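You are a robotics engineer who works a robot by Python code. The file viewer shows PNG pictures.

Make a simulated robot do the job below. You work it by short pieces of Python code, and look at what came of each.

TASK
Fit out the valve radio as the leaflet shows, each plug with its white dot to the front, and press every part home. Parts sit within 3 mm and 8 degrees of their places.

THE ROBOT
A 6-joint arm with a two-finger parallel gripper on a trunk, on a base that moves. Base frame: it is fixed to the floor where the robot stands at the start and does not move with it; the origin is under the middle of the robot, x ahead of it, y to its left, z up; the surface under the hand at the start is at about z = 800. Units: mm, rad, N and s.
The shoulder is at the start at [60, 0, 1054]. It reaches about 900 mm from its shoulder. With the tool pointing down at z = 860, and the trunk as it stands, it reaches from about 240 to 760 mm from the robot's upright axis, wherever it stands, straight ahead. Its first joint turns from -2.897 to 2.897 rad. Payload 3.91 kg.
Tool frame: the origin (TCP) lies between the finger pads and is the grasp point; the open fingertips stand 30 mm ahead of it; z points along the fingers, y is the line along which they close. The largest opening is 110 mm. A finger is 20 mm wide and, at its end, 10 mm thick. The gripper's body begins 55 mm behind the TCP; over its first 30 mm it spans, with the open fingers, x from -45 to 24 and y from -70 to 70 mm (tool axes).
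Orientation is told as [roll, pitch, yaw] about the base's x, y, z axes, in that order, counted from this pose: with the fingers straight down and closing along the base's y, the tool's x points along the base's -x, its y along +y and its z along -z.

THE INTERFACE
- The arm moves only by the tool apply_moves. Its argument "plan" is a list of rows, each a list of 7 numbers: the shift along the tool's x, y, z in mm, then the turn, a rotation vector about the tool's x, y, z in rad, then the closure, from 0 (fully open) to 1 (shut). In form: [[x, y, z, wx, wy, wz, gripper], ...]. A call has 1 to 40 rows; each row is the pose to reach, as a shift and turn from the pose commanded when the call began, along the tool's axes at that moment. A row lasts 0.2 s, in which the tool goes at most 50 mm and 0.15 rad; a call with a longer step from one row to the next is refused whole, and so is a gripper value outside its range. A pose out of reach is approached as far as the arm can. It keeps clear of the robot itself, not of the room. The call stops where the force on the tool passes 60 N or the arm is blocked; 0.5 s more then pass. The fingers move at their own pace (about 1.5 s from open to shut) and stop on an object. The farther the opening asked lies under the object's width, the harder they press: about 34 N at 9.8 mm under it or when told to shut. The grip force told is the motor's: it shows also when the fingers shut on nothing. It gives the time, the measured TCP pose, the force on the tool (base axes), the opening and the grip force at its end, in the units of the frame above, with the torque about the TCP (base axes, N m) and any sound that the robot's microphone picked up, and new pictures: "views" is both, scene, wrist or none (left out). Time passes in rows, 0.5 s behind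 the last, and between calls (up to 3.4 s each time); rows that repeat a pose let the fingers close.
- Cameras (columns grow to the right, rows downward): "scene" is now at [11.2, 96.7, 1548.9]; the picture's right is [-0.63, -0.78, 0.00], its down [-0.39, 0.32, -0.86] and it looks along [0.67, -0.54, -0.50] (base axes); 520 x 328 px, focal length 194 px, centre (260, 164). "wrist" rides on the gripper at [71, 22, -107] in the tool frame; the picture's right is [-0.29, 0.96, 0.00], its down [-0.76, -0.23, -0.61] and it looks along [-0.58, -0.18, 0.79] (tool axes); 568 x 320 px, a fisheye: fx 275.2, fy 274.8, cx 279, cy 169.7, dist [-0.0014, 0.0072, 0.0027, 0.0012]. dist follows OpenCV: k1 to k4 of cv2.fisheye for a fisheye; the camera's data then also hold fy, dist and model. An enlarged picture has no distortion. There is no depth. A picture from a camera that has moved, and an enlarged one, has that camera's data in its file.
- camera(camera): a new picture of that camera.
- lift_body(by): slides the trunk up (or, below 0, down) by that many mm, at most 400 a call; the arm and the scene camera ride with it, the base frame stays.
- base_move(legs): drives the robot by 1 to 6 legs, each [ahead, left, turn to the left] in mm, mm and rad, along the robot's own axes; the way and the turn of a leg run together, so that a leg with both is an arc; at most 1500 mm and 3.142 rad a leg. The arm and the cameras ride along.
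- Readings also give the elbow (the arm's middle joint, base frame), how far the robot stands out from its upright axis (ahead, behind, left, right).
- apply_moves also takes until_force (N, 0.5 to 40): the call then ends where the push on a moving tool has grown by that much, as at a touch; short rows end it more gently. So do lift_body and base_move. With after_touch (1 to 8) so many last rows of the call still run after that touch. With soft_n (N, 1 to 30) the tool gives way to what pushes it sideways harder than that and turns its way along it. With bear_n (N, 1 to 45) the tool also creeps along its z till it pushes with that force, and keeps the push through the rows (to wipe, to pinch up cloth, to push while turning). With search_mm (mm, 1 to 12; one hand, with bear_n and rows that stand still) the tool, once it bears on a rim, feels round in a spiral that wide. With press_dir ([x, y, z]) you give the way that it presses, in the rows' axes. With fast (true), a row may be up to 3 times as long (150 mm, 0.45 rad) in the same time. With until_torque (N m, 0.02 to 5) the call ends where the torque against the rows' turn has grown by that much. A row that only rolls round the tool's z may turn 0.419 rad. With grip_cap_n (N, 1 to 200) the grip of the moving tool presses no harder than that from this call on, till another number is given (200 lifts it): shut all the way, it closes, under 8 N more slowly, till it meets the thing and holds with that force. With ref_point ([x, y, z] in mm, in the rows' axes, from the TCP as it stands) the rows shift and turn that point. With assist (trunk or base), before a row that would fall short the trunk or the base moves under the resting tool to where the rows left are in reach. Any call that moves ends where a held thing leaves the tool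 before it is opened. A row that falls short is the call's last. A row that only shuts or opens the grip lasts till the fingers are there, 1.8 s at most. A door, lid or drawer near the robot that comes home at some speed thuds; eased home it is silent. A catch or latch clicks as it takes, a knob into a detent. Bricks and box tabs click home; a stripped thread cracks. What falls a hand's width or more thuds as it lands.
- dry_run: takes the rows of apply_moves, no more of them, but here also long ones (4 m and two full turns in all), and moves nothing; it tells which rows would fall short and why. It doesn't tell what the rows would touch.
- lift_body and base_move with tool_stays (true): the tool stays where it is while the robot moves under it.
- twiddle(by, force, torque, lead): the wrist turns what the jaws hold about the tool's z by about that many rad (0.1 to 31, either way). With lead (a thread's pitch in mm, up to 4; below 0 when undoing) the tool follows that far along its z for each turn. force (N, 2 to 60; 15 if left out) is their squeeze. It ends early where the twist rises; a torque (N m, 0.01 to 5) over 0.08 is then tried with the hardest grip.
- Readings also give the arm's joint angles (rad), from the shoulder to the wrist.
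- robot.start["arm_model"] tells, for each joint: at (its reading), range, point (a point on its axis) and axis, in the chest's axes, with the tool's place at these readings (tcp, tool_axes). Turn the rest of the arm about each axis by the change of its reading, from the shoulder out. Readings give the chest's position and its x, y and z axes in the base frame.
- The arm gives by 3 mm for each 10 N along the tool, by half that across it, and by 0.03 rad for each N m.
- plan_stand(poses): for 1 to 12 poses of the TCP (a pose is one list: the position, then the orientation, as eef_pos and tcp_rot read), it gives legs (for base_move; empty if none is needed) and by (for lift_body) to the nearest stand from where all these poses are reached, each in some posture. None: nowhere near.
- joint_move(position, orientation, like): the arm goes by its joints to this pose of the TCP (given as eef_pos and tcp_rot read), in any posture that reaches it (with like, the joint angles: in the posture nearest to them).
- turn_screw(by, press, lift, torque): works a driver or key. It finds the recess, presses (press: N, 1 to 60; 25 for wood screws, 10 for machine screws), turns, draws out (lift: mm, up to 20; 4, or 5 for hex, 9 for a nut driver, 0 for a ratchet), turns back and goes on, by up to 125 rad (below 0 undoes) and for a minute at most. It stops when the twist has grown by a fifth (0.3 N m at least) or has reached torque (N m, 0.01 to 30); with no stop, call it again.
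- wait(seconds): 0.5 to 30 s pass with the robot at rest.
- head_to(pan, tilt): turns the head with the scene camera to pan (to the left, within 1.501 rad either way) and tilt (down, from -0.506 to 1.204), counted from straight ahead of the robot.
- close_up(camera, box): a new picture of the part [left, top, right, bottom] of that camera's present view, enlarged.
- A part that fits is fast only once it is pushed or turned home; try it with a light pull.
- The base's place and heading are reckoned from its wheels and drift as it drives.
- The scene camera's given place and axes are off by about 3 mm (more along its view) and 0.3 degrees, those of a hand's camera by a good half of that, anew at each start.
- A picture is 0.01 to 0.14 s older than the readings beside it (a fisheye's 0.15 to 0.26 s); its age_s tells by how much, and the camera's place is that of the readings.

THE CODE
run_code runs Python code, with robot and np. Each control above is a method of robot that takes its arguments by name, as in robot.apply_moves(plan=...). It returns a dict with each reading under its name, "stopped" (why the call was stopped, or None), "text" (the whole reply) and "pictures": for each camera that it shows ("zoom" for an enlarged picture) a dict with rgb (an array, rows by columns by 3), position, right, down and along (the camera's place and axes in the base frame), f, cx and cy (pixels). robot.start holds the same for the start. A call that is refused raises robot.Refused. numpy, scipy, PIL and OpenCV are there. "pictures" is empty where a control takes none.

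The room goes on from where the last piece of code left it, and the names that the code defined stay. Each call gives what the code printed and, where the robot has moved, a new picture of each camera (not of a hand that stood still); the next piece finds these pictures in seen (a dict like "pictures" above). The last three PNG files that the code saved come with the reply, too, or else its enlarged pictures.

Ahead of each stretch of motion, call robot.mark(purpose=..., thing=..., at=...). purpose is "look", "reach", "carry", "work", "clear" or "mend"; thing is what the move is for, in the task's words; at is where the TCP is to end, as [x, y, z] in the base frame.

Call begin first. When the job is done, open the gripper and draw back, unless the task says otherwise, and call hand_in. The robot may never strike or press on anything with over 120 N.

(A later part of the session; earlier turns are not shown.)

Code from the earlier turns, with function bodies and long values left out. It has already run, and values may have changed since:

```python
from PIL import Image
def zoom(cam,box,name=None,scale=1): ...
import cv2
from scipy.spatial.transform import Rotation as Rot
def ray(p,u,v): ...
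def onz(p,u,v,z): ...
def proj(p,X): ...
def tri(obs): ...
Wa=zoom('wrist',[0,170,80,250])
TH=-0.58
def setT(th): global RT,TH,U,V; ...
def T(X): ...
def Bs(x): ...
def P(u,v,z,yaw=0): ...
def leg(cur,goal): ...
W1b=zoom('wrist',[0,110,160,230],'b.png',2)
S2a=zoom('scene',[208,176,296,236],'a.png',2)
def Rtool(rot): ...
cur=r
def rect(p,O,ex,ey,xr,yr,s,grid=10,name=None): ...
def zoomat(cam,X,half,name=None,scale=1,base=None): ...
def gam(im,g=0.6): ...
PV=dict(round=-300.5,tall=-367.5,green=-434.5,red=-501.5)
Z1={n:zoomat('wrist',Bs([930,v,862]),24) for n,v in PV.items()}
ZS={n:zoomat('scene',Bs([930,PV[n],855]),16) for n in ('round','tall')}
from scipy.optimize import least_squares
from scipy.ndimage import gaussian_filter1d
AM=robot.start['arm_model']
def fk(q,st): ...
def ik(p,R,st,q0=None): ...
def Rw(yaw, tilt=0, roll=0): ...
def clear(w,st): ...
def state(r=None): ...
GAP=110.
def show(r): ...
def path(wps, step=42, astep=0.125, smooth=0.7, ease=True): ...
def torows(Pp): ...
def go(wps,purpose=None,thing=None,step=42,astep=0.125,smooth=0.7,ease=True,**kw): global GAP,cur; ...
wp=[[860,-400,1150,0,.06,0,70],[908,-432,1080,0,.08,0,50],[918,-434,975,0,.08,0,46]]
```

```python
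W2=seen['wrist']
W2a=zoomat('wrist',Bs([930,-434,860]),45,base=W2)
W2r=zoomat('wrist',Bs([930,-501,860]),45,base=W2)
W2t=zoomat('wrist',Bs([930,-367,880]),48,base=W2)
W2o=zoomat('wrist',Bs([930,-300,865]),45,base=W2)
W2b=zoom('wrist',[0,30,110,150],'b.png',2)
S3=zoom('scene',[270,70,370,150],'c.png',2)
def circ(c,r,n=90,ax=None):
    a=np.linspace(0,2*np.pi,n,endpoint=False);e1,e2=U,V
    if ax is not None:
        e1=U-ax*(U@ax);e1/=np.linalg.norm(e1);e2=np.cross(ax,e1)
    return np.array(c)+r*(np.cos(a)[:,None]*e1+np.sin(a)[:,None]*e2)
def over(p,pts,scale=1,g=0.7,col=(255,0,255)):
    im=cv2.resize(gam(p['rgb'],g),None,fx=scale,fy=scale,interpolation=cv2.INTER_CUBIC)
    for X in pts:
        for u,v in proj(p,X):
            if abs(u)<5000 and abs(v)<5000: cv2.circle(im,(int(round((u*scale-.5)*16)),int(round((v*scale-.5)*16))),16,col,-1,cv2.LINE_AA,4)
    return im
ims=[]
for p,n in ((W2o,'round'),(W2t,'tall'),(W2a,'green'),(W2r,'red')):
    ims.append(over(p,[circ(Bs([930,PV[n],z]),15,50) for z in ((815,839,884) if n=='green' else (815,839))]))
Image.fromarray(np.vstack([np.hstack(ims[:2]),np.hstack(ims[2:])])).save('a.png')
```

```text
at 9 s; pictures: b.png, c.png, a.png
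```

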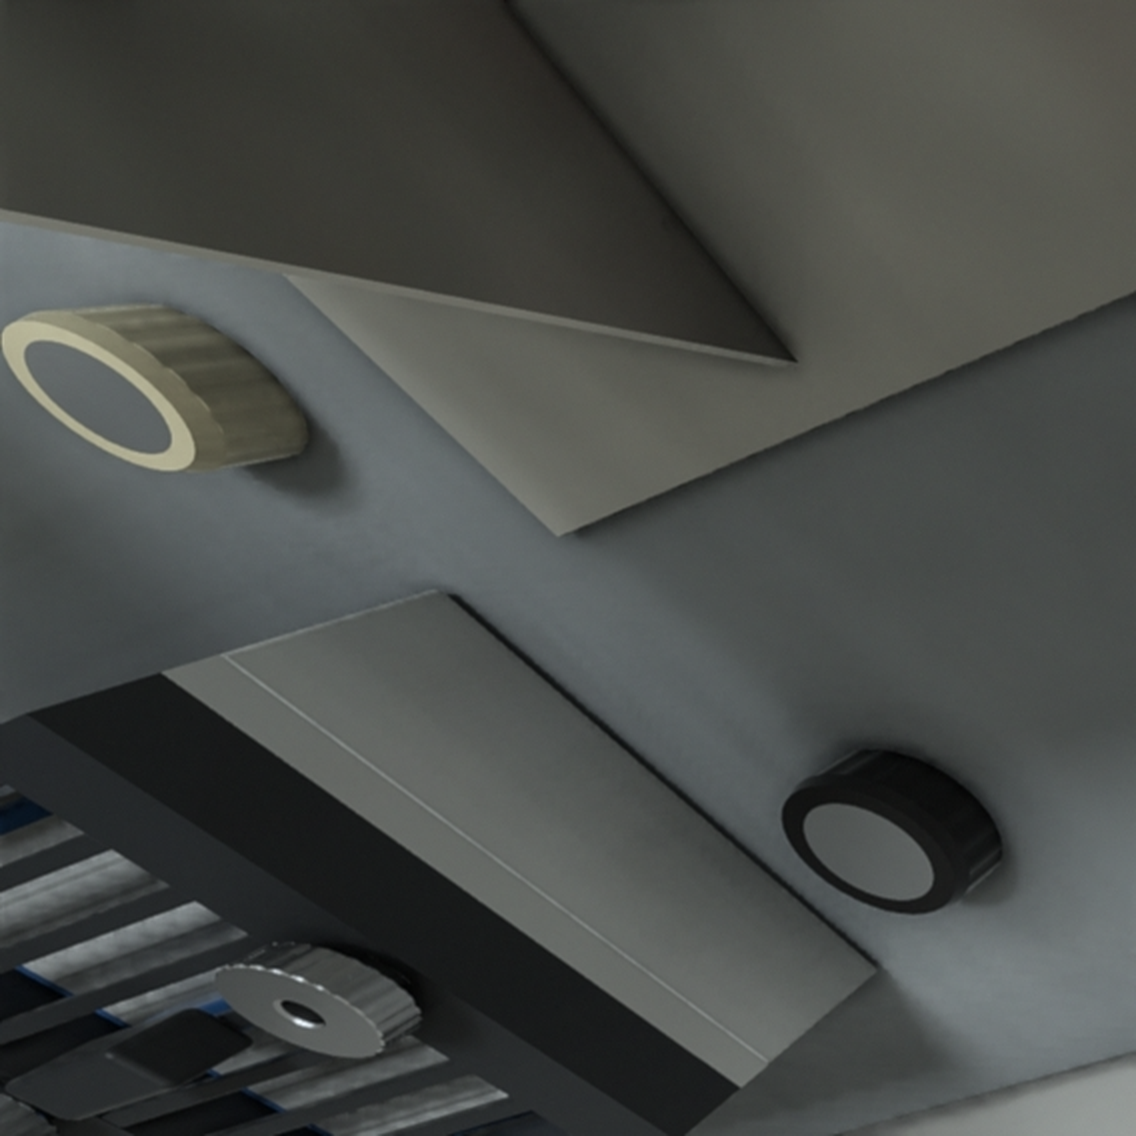

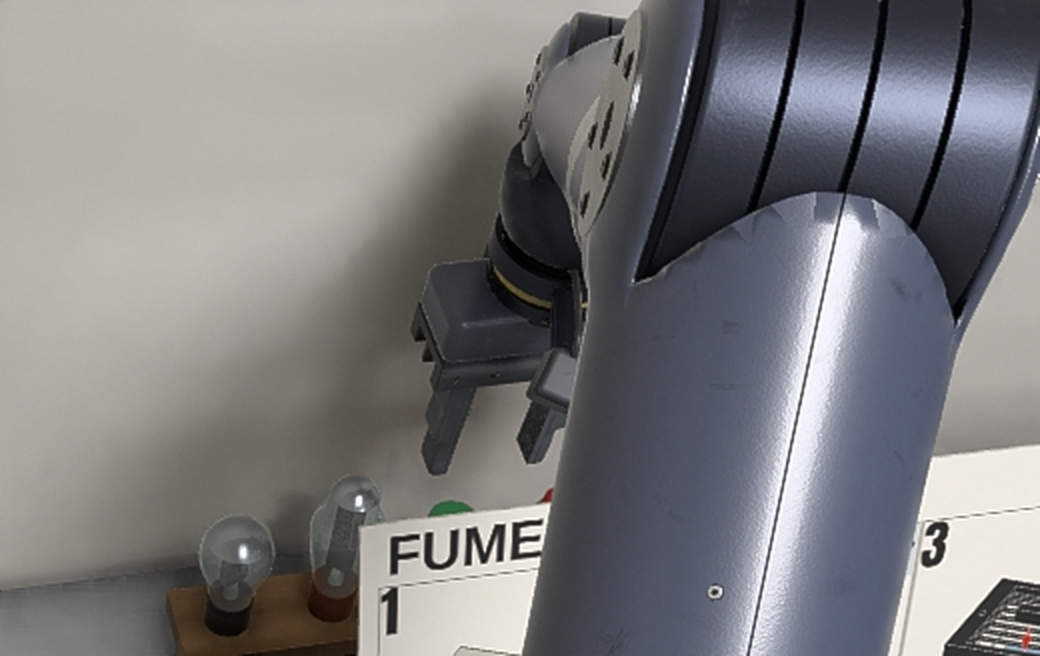

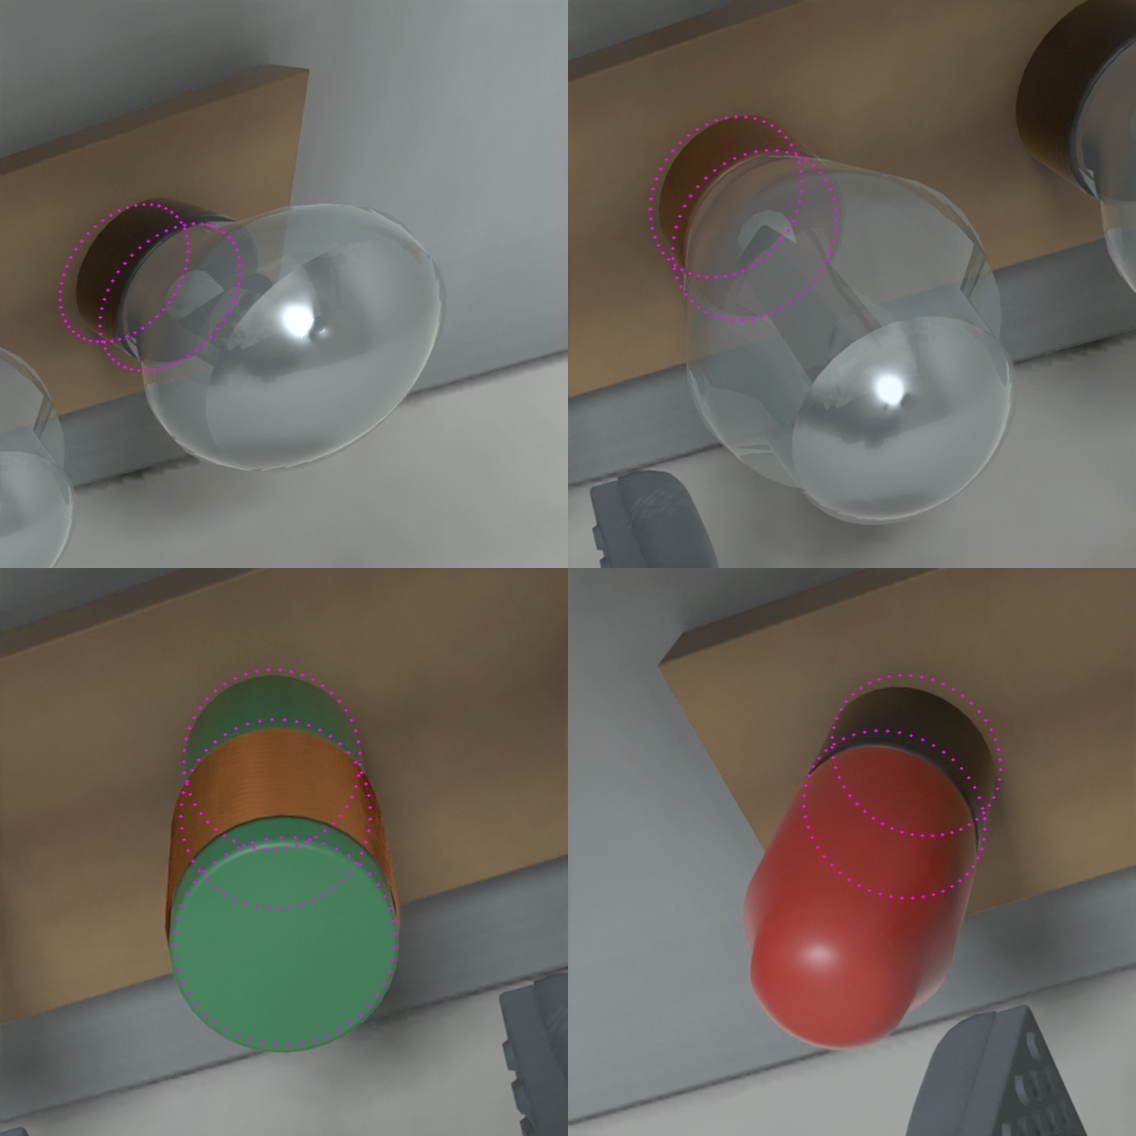

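```python
print('tan',T(onz(W2b,97/2,395/2,818)),'black',T(onz(W2b,868/2,851/2,818)),tri([(W2b,868/2,851/2),(W1b,978/2,547/2)])[1],T(tri([(W2b,868/2,851/2),(W1b,978/2,547/2)])[0]))
print('foot',T(onz(W2b,558/2,535/2,801)),'strut',T(onz(W2b,795/2,360/2,801)),'extractor',T(onz(W2b,440/2,590/2,800)),T(onz(W2b,877/2,970/2,800)))
def fingerlines(st,gap=None):
    p=np.array(st['eef_pos']);R=Rtool(st['tcp_rot']);g=(gap or st['finger_gap'])/2;L=[]
    for s in (-1,1):
        L.append(np.array([[x,s*g,30] for x in np.linspace(-10,10,21)]))
        for x in (-10,10): L.append(np.array([[x,s*g,z] for z in np.linspace(-20,30,26)]))
        L.append(np.array([[10,s*(g+y),30] for y in np.linspace(0,10,11)]))
    return [p+l@R.T for l in L]
FZ=zoom('wrist',[180,80,380,230]);FZst=cur
Image.fromarray(over(FZ,fingerlines(cur),2)).save('a.png')
R=Rtool(cur['tcp_rot']);print(R.T@(FZ['position']-cur['eef_pos']),[np.round(R.T@FZ[k],4).tolist() for k in('right','down','along')])
```

```text
tan [ 770.37 -765.46  818.  ] black [ 898.02 -710.81  818.  ] [0.61, 0.61] [ 897.87 -709.11  820.22]
foot [ 814.77 -724.28  801.  ] strut [ 804.45 -638.64  801.  ] extractor [ 815.29 -765.91  800.  ] [ 936.3  -766.91  800.  ]
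[  70.92   21.42 -106.89] [[-0.2889, 0.9574, -0.001], [-0.7608, -0.2302, -0.6068], [-0.5811, -0.1745, 0.7948]]
at 9 s; pictures: a.png
```

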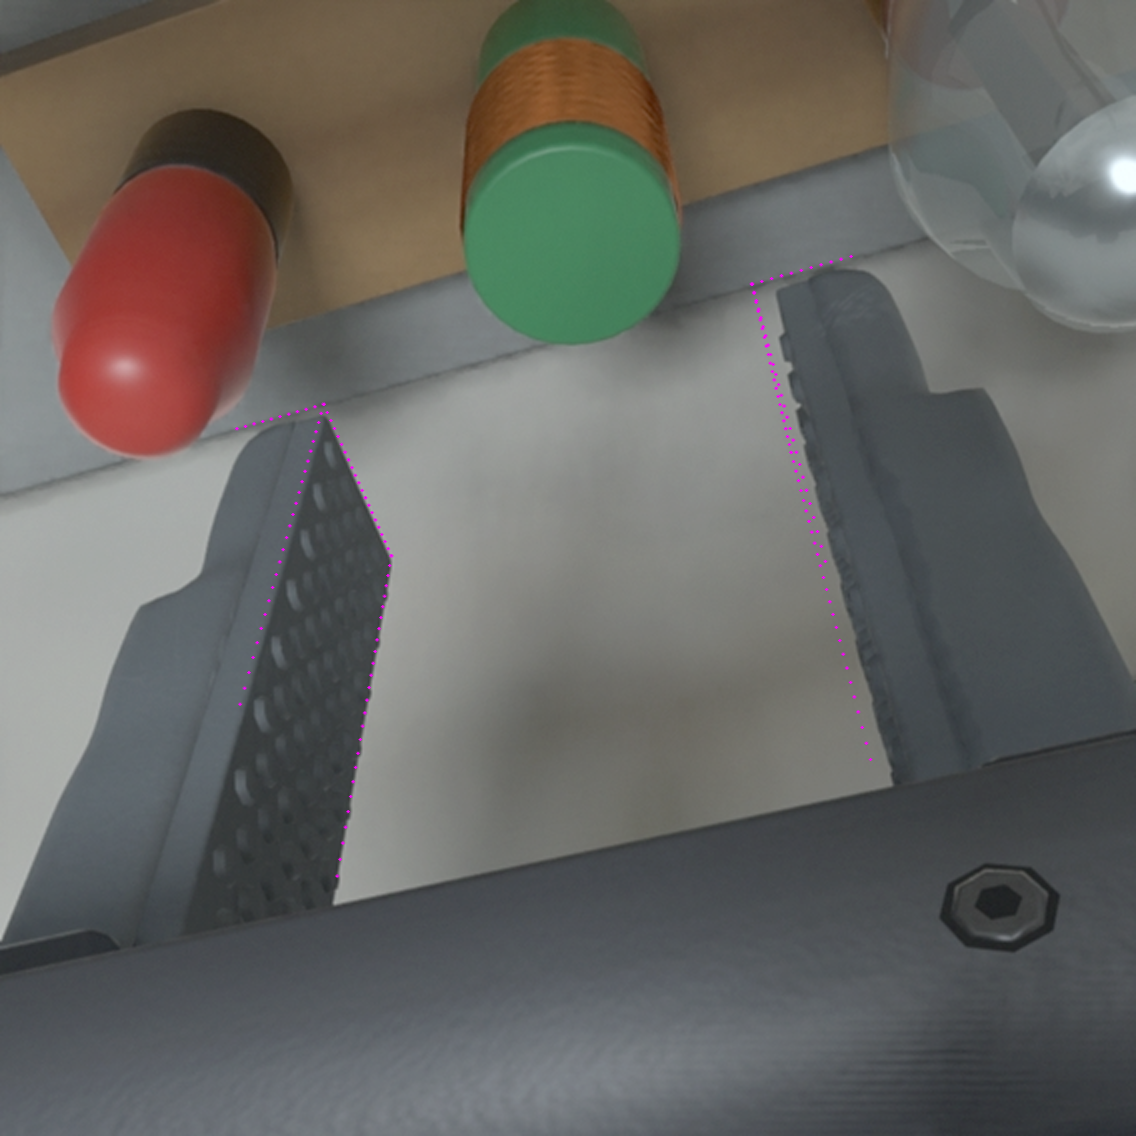

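```python
def grip(gap,**kw):
    global cur,GAP
    cur=robot.apply_moves(plan=[[0,0,0,0,0,0,float(1-gap/110)]],**kw);GAP=gap;show(cur);return cur
go([[928,-435.7,930,0,.08,0,46],[929.7,-435.7,868,0,.08,0,46]],'reach','green coil plug',step=28)
G1=zoom('wrist',[180,50,380,230]);G1st=cur
Image.fromarray(over(G1,fingerlines(cur)+[circ(Bs([931,-434.5,z]),15,50) for z in (815,839,884)],2)).save('a.png')
```

```text
stopped: None | uvz [ 931.27 -435.33  867.4 ] yaw,tilt,roll [0.002, 0.077, 0.002] F(uvz) [-0.11  0.17  0.1 ] tq [ 0.01 -0.    0.  ] gap 46.2 0.0 q [0.367, 1.257, 0.0, 0.904, 0.04, 0.908, -0.396] out 678.0
  > joints allow a turn about the tool's z of: [3.316, -2.618]
at 10 s; pictures: scene, wrist, a.png
```

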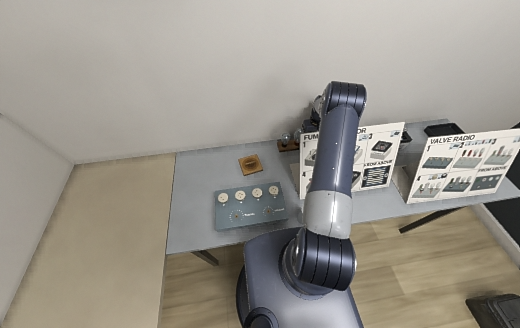

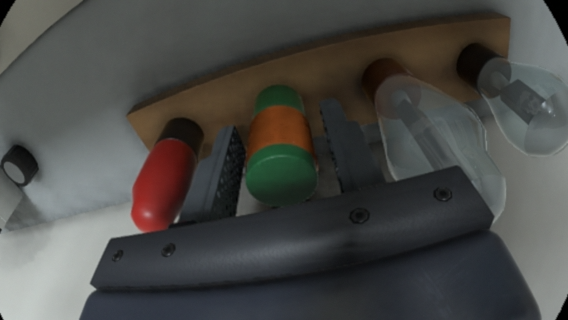

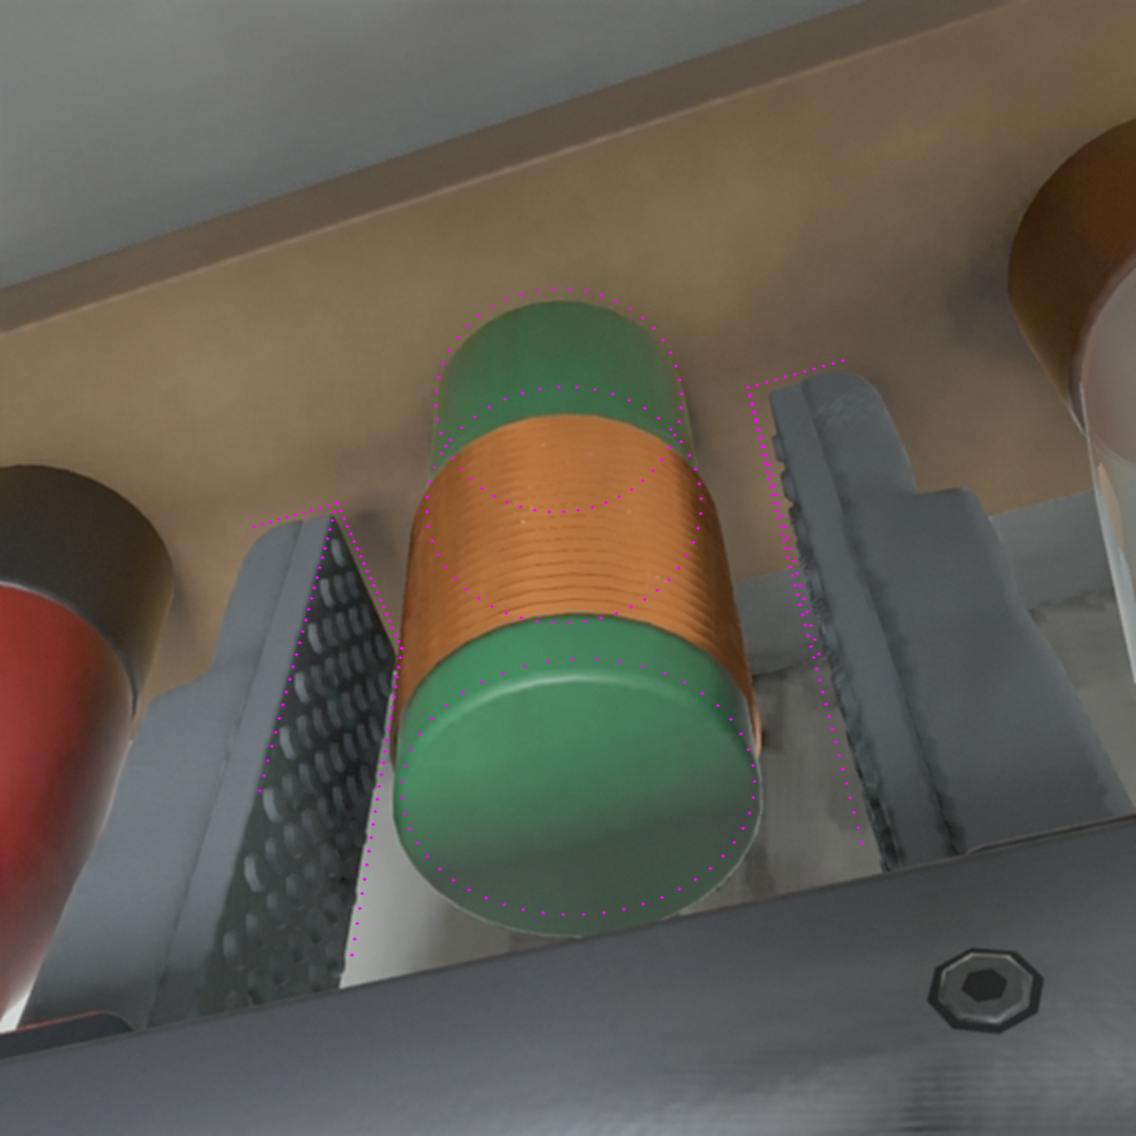

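```python
W3=seen['wrist']
W3t=zoomat('wrist',Bs([930,-366,865]),80,base=W3)
W3o=zoom('wrist',[450,35,568,160])
W3r=zoomat('wrist',Bs([930,-502,855]),70,base=W3)
W3k=zoom('wrist',[0,130,70,200])
robot.mark(purpose='reach',thing='green coil plug',at=cur['eef_pos'])
grip(0,grip_cap_n=30)
G2=zoom('wrist',[200,60,360,220]);G2st=cur
s=state();s[2]+=30
go([s],'carry','green coil plug',step=10,until_force=25)
G3=zoom('wrist',[200,60,360,220]);G3st=cur
Image.fromarray(np.hstack([gam(G2['rgb']),gam(G3['rgb'])])).save('a.png')
Image.fromarray(np.hstack([gam(W3t['rgb']),gam(W3o['rgb'])])).save('b.png')
```

```text
stopped: None | uvz [ 930.88 -435.11  867.4 ] yaw,tilt,roll [0.002, 0.081, 0.002] F(uvz) [ 0.16 -0.61  0.1 ] tq [ 0.    0.01 -0.02] gap 29.8 28.4 q [0.367, 1.253, 0.0, 0.911, 0.04, 0.902, -0.398] out 677.0
  > mean force: [0.14, 0.17, -0.3]
  > joints allow a turn about the tool's z of: [3.316, -2.618]
stopped: None | uvz [ 929.03 -434.29  895.9 ] yaw,tilt,roll [0.002, 0.081, 0.002] F(uvz) [ 0.8  -0.31  0.3 ] tq [ 0.02 -0.01  0.04] gap 29.8 28.5 q [0.367, 1.197, 0.0, 0.93, 0.038, 0.941, -0.396] out 676.0
  > joints allow a turn about the tool's z of: [3.316, -2.618]
at 13 s; pictures: scene, wrist, a.png, b.png
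```

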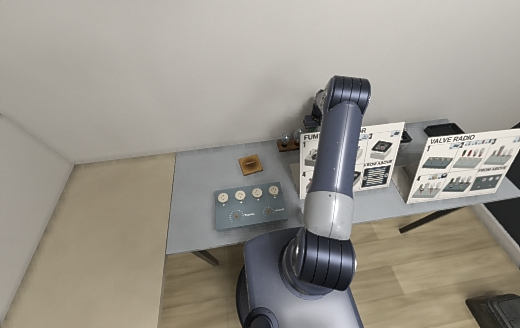

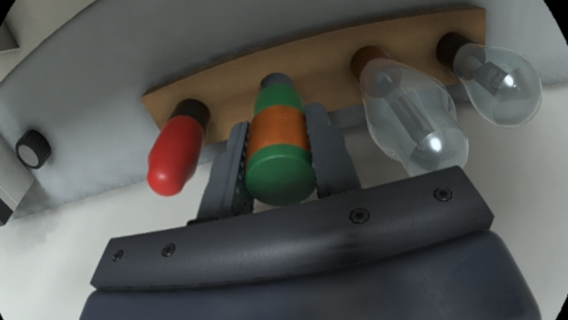

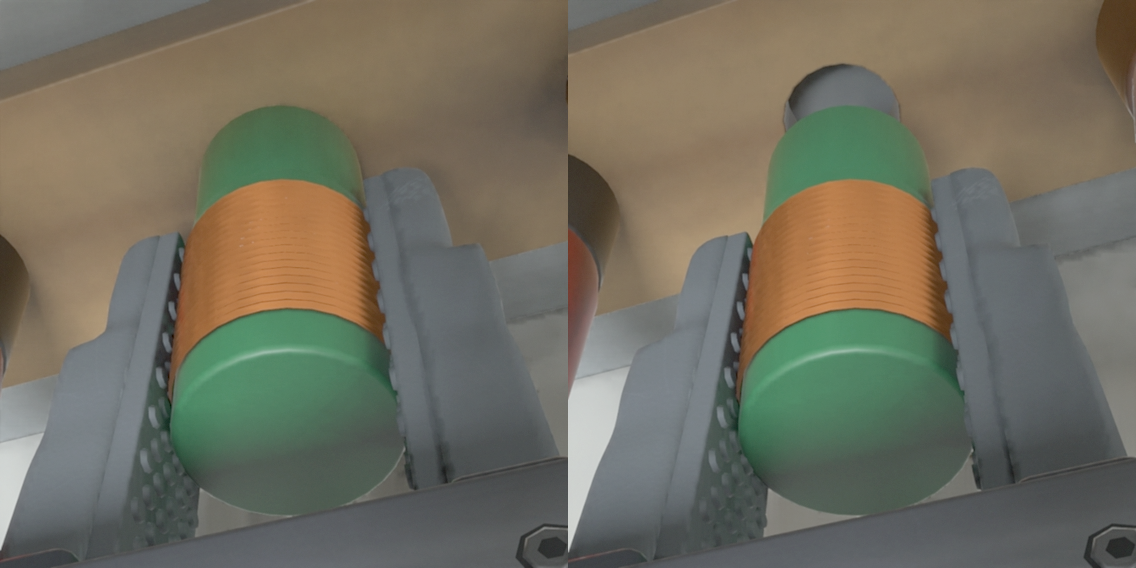

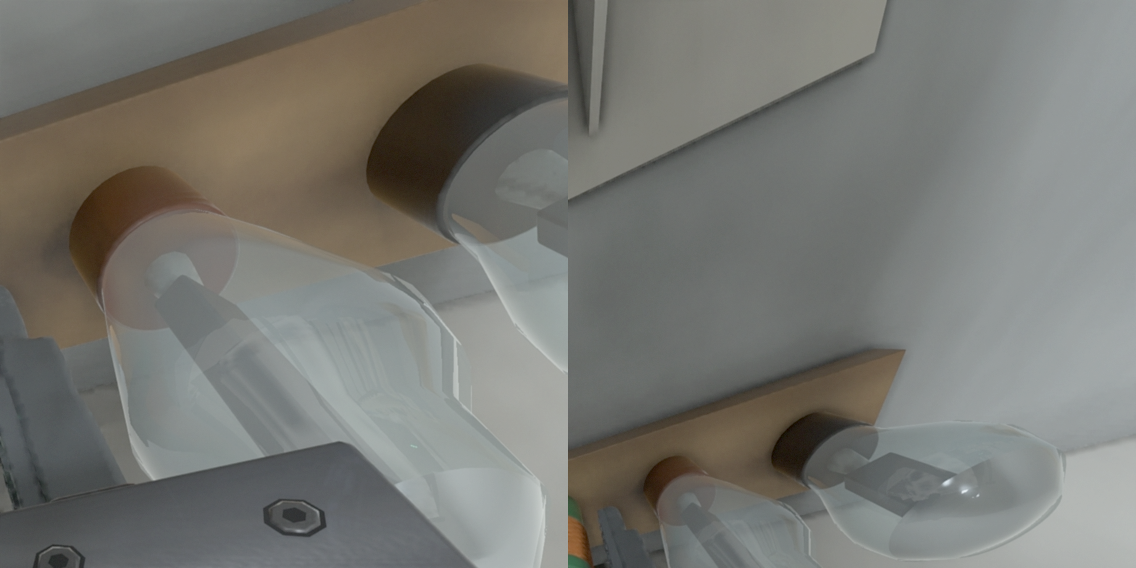

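```python
wp=[[918,-434,1025,0,.08,0,0],[900,-300,1035,0.1,.08,0,0],[845,-170,1030,0.9,.08,0,0],[730,-15,990,2.6,.08,0,0]]
Pp=path(wp,astep=.14);print(Pp[:,:4]); d=robot.dry_run(plan=torows(Pp))['text'];print(d)
if d.startswith('every'):
    go(wp,'carry','green coil plug',astep=.14)
    S4=zoomat('scene',np.array(cur['eef_pos'])-[0,0,35],22,'a.png',2)
    W4=zoom('wrist',[140,0,440,240],'b.png',2)
```

```text
[[ 927.27 -434.24  916.54    0.  ]
 [ 923.74 -434.04  957.73    0.  ]
 [ 920.07 -431.06  996.3     0.  ]
 [ 915.68 -413.22 1020.98    0.02]
 [ 910.43 -377.5  1028.92    0.04]
 [ 904.81 -337.46 1032.11    0.08]
 [ 898.1  -302.09 1033.99    0.14]
 [ 889.47 -275.63 1033.98    0.25]
 [ 880.05 -252.85 1033.19    0.39]
 [ 870.56 -230.4  1032.32    0.53]
 [ 861.06 -207.98 1031.46    0.67]
 [ 851.57 -186.13 1030.45    0.8 ]
 [ 842.14 -167.64 1028.63    0.94]
 [ 832.78 -153.61 1025.73    1.08]
 [ 823.43 -140.93 1022.5     1.22]
 [ 814.09 -128.34 1019.25    1.36]
 [ 804.74 -115.74 1016.      1.5 ]
 [ 795.4  -103.15 1012.75    1.63]
 [ 786.06  -90.56 1009.5     1.77]
 [ 776.72  -77.96 1006.25    1.91]
 [ 767.37  -65.37 1003.      2.05]
 [ 758.03  -52.78  999.75    2.19]
 [ 748.69  -40.19  996.5     2.32]
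 [ 739.34  -27.59  993.25    2.46]
 [ 732.8   -18.78  990.97    2.56]
 [ 730.    -15.    990.      2.6 ]]
every row is in reach
stopped: None | uvz [732.66 -14.68 988.6 ] yaw,tilt,roll [2.59, 0.082, 0.003] F(uvz) [ 1.13 -1.17 -0.3 ] tq [0.   0.01 0.03] gap 29.8 28.0 q [-0.468, 0.695, 0.0, 1.614, 0.086, 0.881, -2.183] out 519.0
  > joints allow a turn about the tool's z of: [5.061, -0.698]
at 19 s; pictures: scene, wrist, a.png, b.png
```

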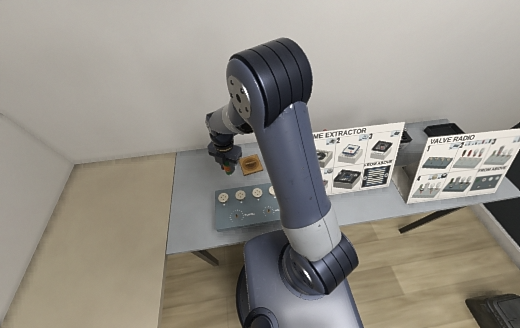

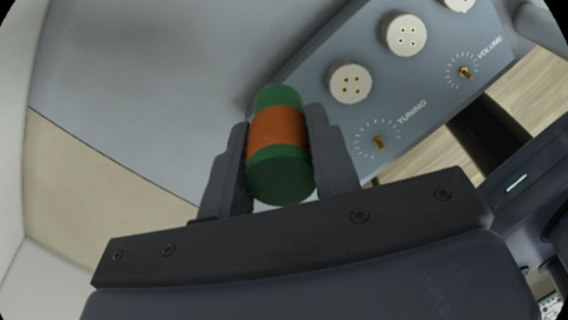

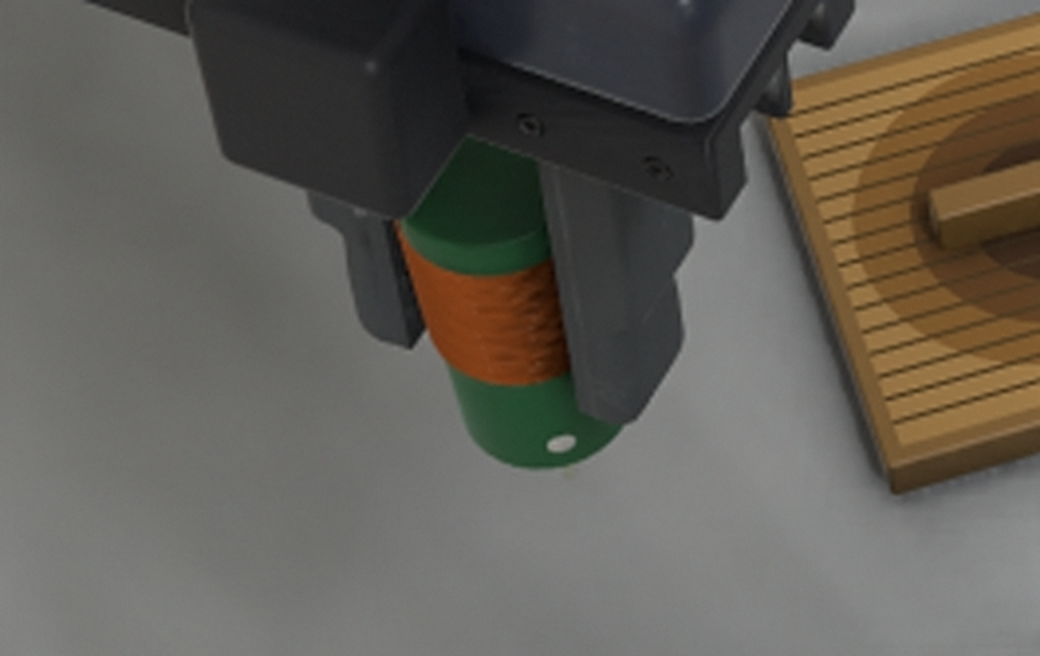

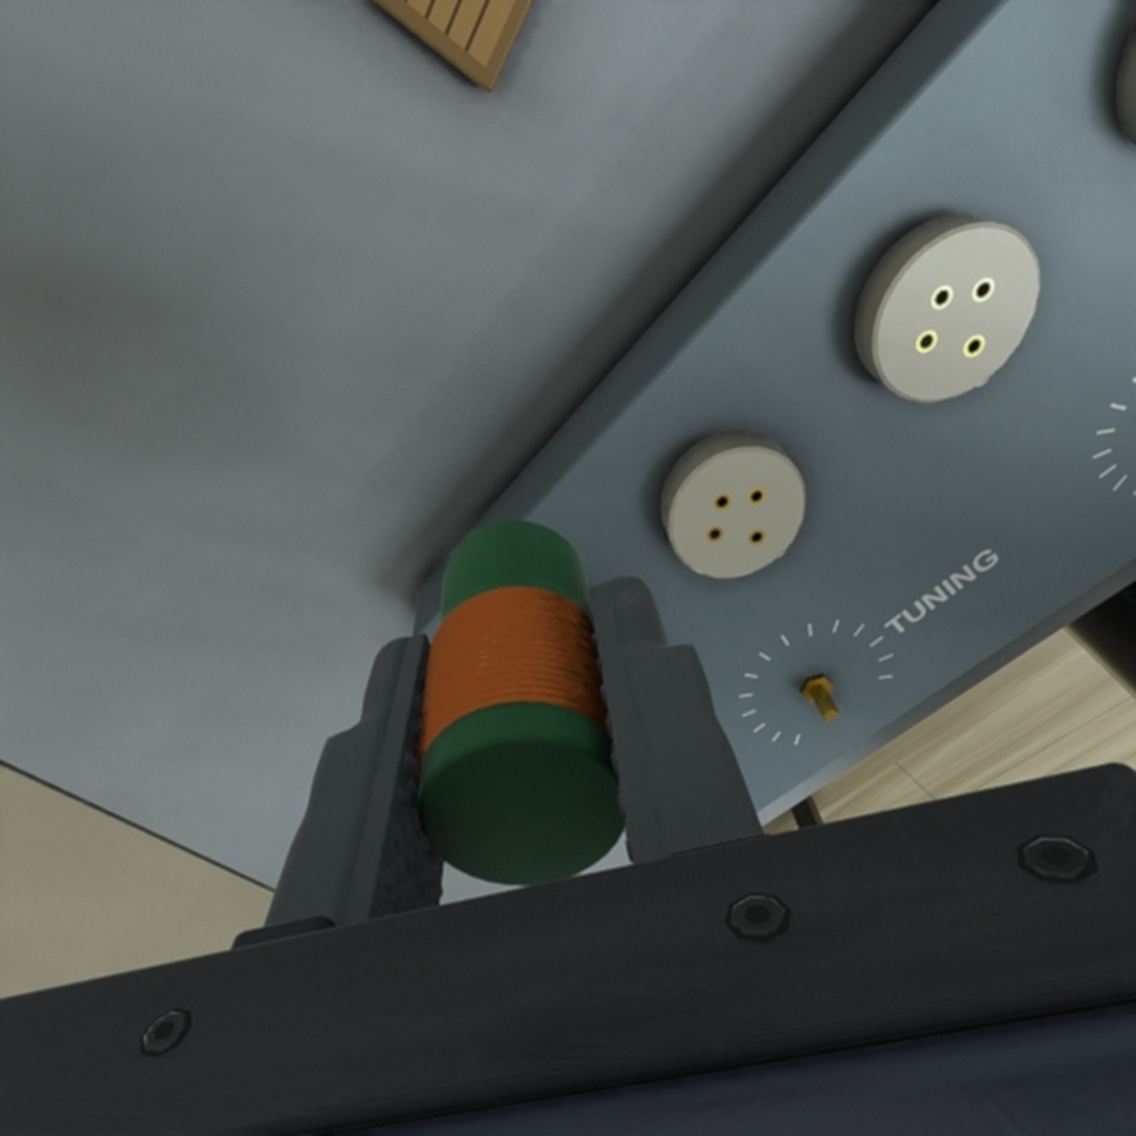

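```python
from scipy.ndimage import map_coordinates
def avgzoom(cam,X,half,n=3):
    b=robot.camera(camera=cam)['pictures'][cam]
    ps=[zoomat(cam,X,half,base=b) for i in range(n)];p=dict(ps[0]);p['rgb']=np.mean([q['rgb'] for q in ps],0).round().astype(np.uint8);return p
def samp(p,X):
    sh=X.shape[:-1];uv=proj(p,X.reshape(-1,3))-0.5
    return np.stack([map_coordinates(p['rgb'][...,c].astype(float),[uv[:,1],uv[:,0]],order=1,mode='nearest') for c in range(3)],-1).reshape(*sh,3)
def fitcirc(p,c,r,a0=0,a1=360,w=2.5,free=False,n=60,sig=0.2,it=2,wt=None):
    c=np.array(c,float)
    for k in range(it):
        a=np.radians(np.linspace(a0,a1,n));e=np.stack([np.cos(a),np.sin(a),0*a],1);rs=np.arange(r-w,r+w,0.04)
        I=samp(p,Bs(c+rs[None,:,None]*e[:,None]));g=gaussian_filter1d(I,sig/0.04,axis=1,order=1,mode='nearest')
        g=np.linalg.norm(g,axis=2) if wt is None else g@np.array(wt,float)
        pts=c[:2]+rs[g.argmax(1)][:,None]*e[:,:2]
        f=lambda x:np.linalg.norm(pts-x[:2],axis=1)-(x[2] if free else r)
        s=least_squares(f,np.r_[c[:2],r] if free else c[:2],loss='cauchy',f_scale=0.15);c[:2]=s.x[:2]
        if free:r=s.x[2]
        w=max(1.0,w/2)
    return c,round(float(r),2),round(float(np.median(np.abs(s.fun))),3)
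def top(p,c,h=25,s=10,grid=5): return rect(p,Bs([0,0,c[2]]),-V,-U,(-c[1]-h,-c[1]+h),(-c[0]-h,-c[0]+h),s,grid)[:2*h*s,:2*h*s]
def holes(p,c):
    out=[]
    for d in ([-9.75,0,0],[6.5,0,0],[0,8,0],[0,-8,0]):
        x=np.array(c)+d
        for k in range(4):
            g=np.arange(-2.2,2.21,0.1);A,Bb=np.meshgrid(g,g);X=x+np.stack([A,Bb,0*A],-1);I=samp(p,Bs(X))[...,0]
            wgt=np.clip(I.min()+0.4*(np.percentile(I,90)-I.min())-I,0,None);x=(X*wgt[...,None]).sum((0,1))/wgt.sum()
        out.append(x)
    return np.array(out)
SS=[avgzoom('scene',Bs([672,v,850]),22) for v in (-17,-166)]
W4=zoom('wrist',[320,0,440,115]);W4st=cur
S2uv=[(205,237),(392,209),(576,182),(757,156)]
for i,(a,b) in ((1,(737,511)),(2,(956,310))):
    pass
W4f=zoom('wrist',[140,0,440,240])
for i,(a,b) in ((1,(737,511)),(2,(956,310))):
    X,e=tri([(W4f,a/2,b/2),(S2a,S2uv[i][0]/2,S2uv[i][1]/2)]);print(T(X),e)
ZS_=853
sockS=[]
for i in range(4):
    c=T(onz(S2a,S2uv[i][0]/2,S2uv[i][1]/2,ZS_));c,r_,e=fitcirc(SS[i//2],c,22,free=True,sig=.4);h=holes(SS[i//2],c);sockS.append(h);print(i,c,r_,e,(h-c)[:,:2].ravel())
ims=[]
for a,b in ((737,511),(956,310)):
    c=T(onz(W4f,a/2,b/2,ZS_));h=holes(W4,c);m=(h[2]+h[3])/2;print(m,(h-m)[:,:2].ravel());ims.append(top(W4,m))
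PB=avgzoom('scene',np.array(cur['eef_pos'])-[0,0,45],14,5)
c=state()[:3]-[0,0,50]
ims2=[gam(top(PB,c)),gam(top(W4f,c))]
Image.fromarray(np.vstack([np.hstack(ims),np.hstack(ims2)])).save('a.png')
Image.fromarray(over(PB,fingerlines(cur,32),2)).save('b.png')
print(fitcirc(PB,c,15,100,240,w=4,sig=.4),fitcirc(PB,c,15,100,240,w=4,free=True,sig=.4))
print(fitcirc(W4f,c,15,-120,25),fitcirc(W4f,c,15,-120,25,free=True))
```

```text
[662.19 -47.55 851.07] [0.2, 0.2]
[ 662.44 -120.23  851.46] [0.68, 0.68]
0 [661.56  23.85 853.  ] 20.88 0.052 [-9.21  0.15  8.02  0.17  1.48  8.1   1.56 -7.8 ]
1 [661.76 -48.02 853.  ] 20.89 0.061 [-9.21  0.04  8.03  0.01  1.43  7.94  1.6  -7.94]
2 [ 662.17 -119.71  853.  ] 20.87 0.05 [-9.15 -0.    7.98 -0.03  1.37  7.87  1.55 -7.98]
3 [ 662.37 -191.36  853.  ] 20.73 0.119 [ -9.31   0.55   6.08  -2.61   1.3    7.28   1.52 -13.5 ]
[662.46 -46.36 853.  ] [-11.01   0.04   6.55   0.03   0.09   8.09  -0.09  -8.09]
[ 662.28 -119.57  853.  ] [-11.     0.     6.59   0.01   0.05   8.15  -0.05  -8.15]
(array([728.32, -16.98, 938.6 ]), 15.0, 0.073) (array([727.91, -16.91, 938.6 ]), 14.66, 0.028)
(array([730.83, -15.53, 938.6 ]), 15.0, 0.105) (array([730.73, -15.24, 938.6 ]), 15.28, 0.107)
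at 19 s; pictures: a.png, b.png
```

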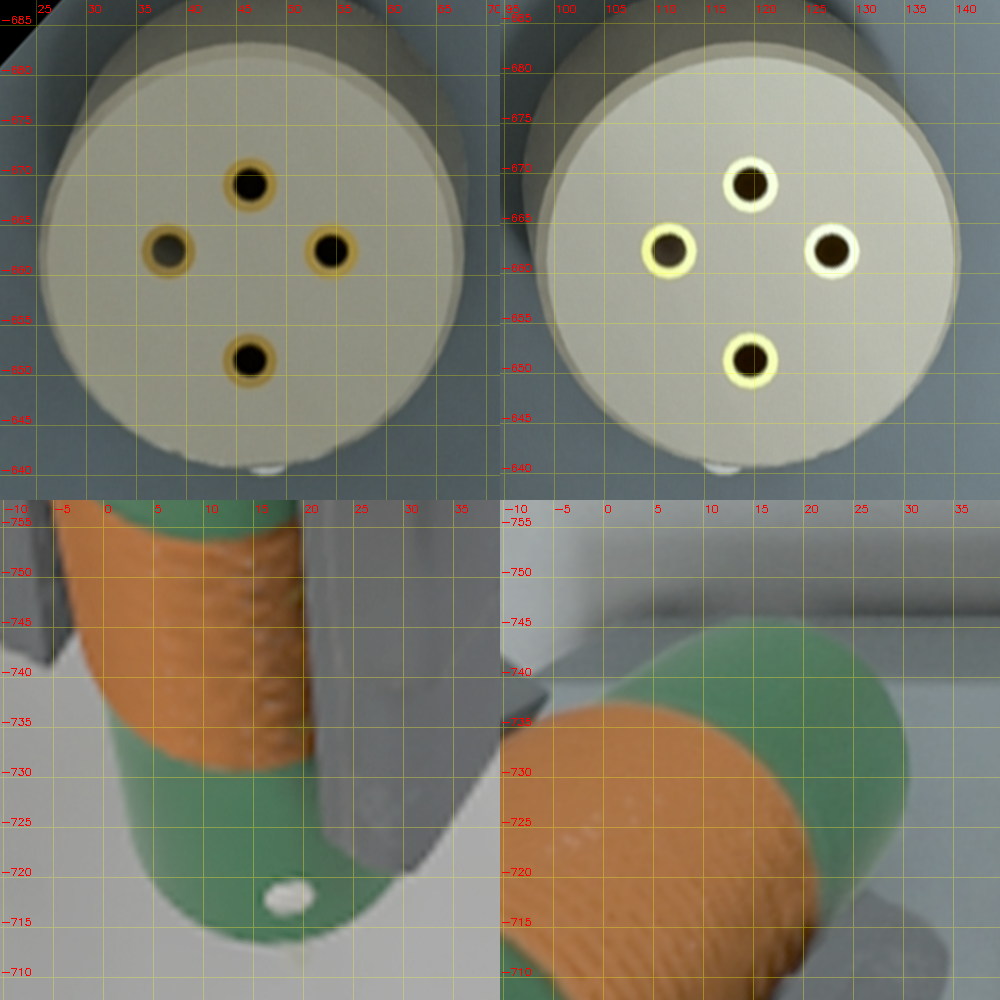

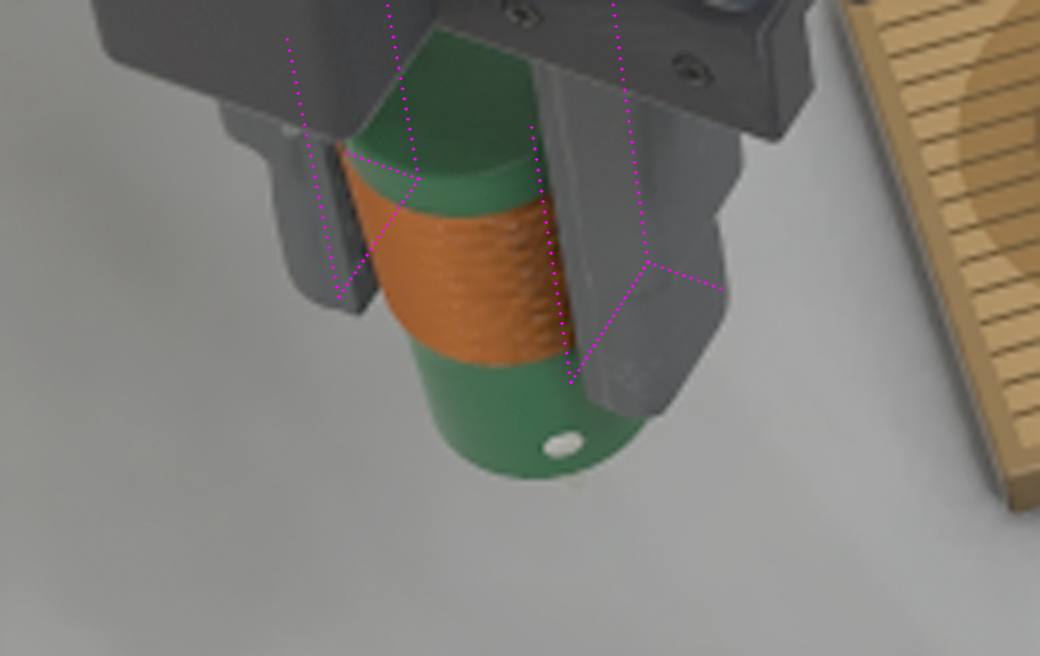

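```python
go([[668,23,950,2.44,.081,0.002,0],[664,25.8,924,2.433,.081,0.002,0]],'carry','green coil plug',step=30)
def tri3(obs):
    return T(tri([(p,*proj(p,Bs(x))[0]) for p,x in obs])[0])
def look(zb,zs,h=30,s=9):
    c=state()[:3].copy();c[2]=zb
    ps=avgzoom('scene',Bs(c),13,5);pw=avgzoom('wrist',Bs(c),48,2)
    c2=c.copy();c2[2]=zs
    Image.fromarray(np.vstack([np.hstack([gam(top(p,x,h,s),.8) for p in (ps,pw)]) for x in (c,c2)])).save('a.png')
    return ps,pw
ps,pw=look(state()[2]-52.4,853.7)
```

```text
stopped: None | uvz [662.14  24.71 924.2 ] yaw,tilt,roll [2.44, 0.076, 0.004] F(uvz) [ 0.19 -0.47 -0.2 ] tq [ 0.03 -0.01  0.  ] gap 29.8 27.7 q [-0.637, 0.773, 0.0, 1.775, 0.124, 0.618, -1.911] out 438.0
  > joints allow a turn about the tool's z of: [4.887, -1.047]
at 21 s; pictures: scene, wrist, a.png
```

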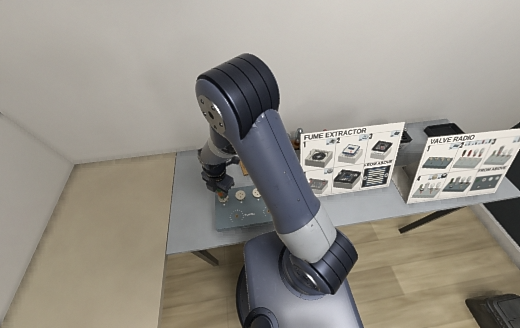

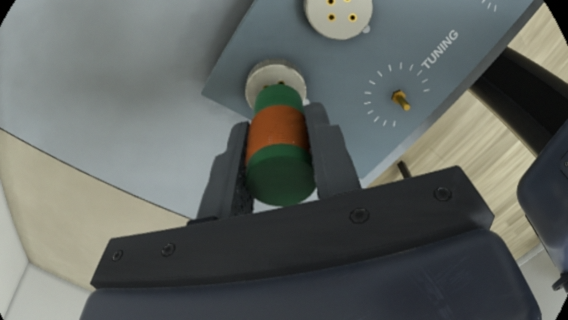

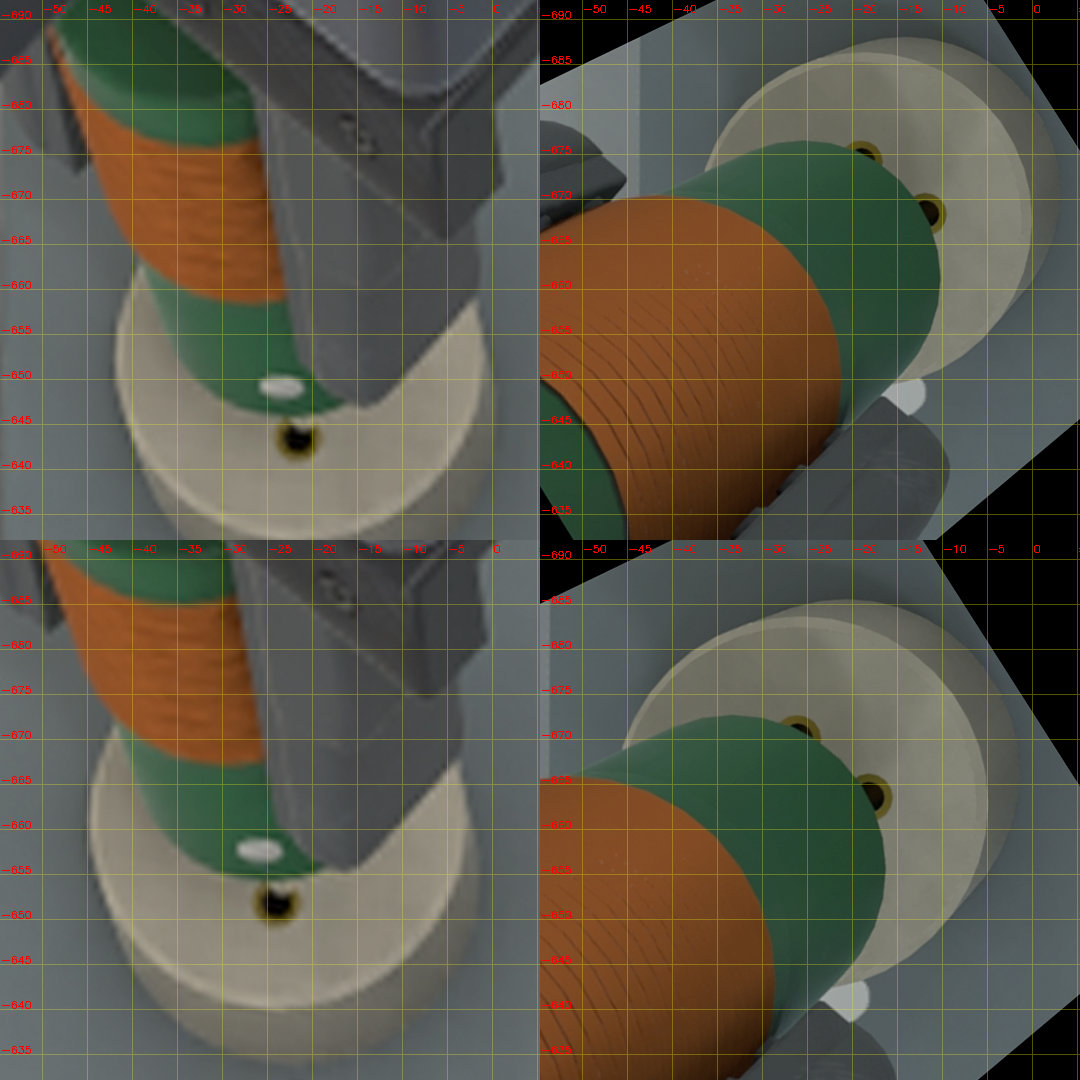

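```python
zb=state()[2]-52.4
bs=fitcirc(ps,[661,23,zb],15,110,195,w=2,sig=.4,wt=[1,0,0]);bw=fitcirc(pw,[661.4,25.2,zb],15.2,-130,10,w=1.5,wt=[1,0,0])
print(bs,bw,fitcirc(pw,[661.4,25.2,zb],15,-130,10,w=1.5,wt=[1,0,0],free=True))
ss=fitcirc(ps,[661,24,853.7],20.9,80,270,w=1.2,sig=.4,wt=[-1,-1,-1],free=True);sw=fitcirc(pw,[662.4,26,853.7],21,-150,50,w=1.2,wt=[-1,-1,-1],free=True)
print(ss,sw)
Xb=tri3([(ps,bs[0]),(pw,bw[0])]);Xs=tri3([(ps,ss[0]),(pw,sw[0])]);print(Xb,Xs,Xs-Xb)
Image.fromarray(gam(ps['rgb'])).resize((1560,984),Image.BICUBIC).save('a.png')
Image.fromarray(over(pw,[circ(Bs(bw[0]),bw[1]),circ(Bs(sw[0]),sw[1])],2)).save('b.png')
W5=avgzoom('wrist',Bs([620,-40,850]),70,1);W5st=cur;W5p=pw
```

```text
(array([660.86,  22.46, 871.8 ]), 15.0, 0.075) (array([661.34,  25.49, 871.8 ]), 15.2, 0.037) (array([661.3 ,  25.55, 871.8 ]), 15.25, 0.031)
(array([661.07,  23.91, 853.7 ]), 20.94, 0.04) (array([662.92,  25.77, 853.7 ]), 20.78, 0.03)
[661.2   23.72 872.52] [662.26  25.18 852.27] [  1.06   1.46 -20.24]
Traceback (most recent call last):
  File "code22", line 10, in <module>
    W5=avgzoom('wrist',Bs([620,-40,850]),70,1);W5st=cur;W5p=pw
  File "code20", line 5, in avgzoom
    ps=[zoomat(cam,X,half,base=b) for i in range(n)];p=dict(ps[0]);p['rgb']=np.mean([q['rgb'] for q in ps],0).round().astype(np.uint8);return p
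        ~~~~~~^^^^^^^^^^^^^^^^^^^
  File "code12", line 6, in zoomat
    return zoom(cam,[float(u-half),float(v-hv),float(u+half),float(v+hv)],name,scale)
  File "code2", line 2, in zoom
    r=robot.close_up(camera=cam, box=box); p=r['pictures']['zoom']
Refused: -18.081536870086865 is not a number from 0 to 320
at 21 s; pictures: a.png, b.png
```

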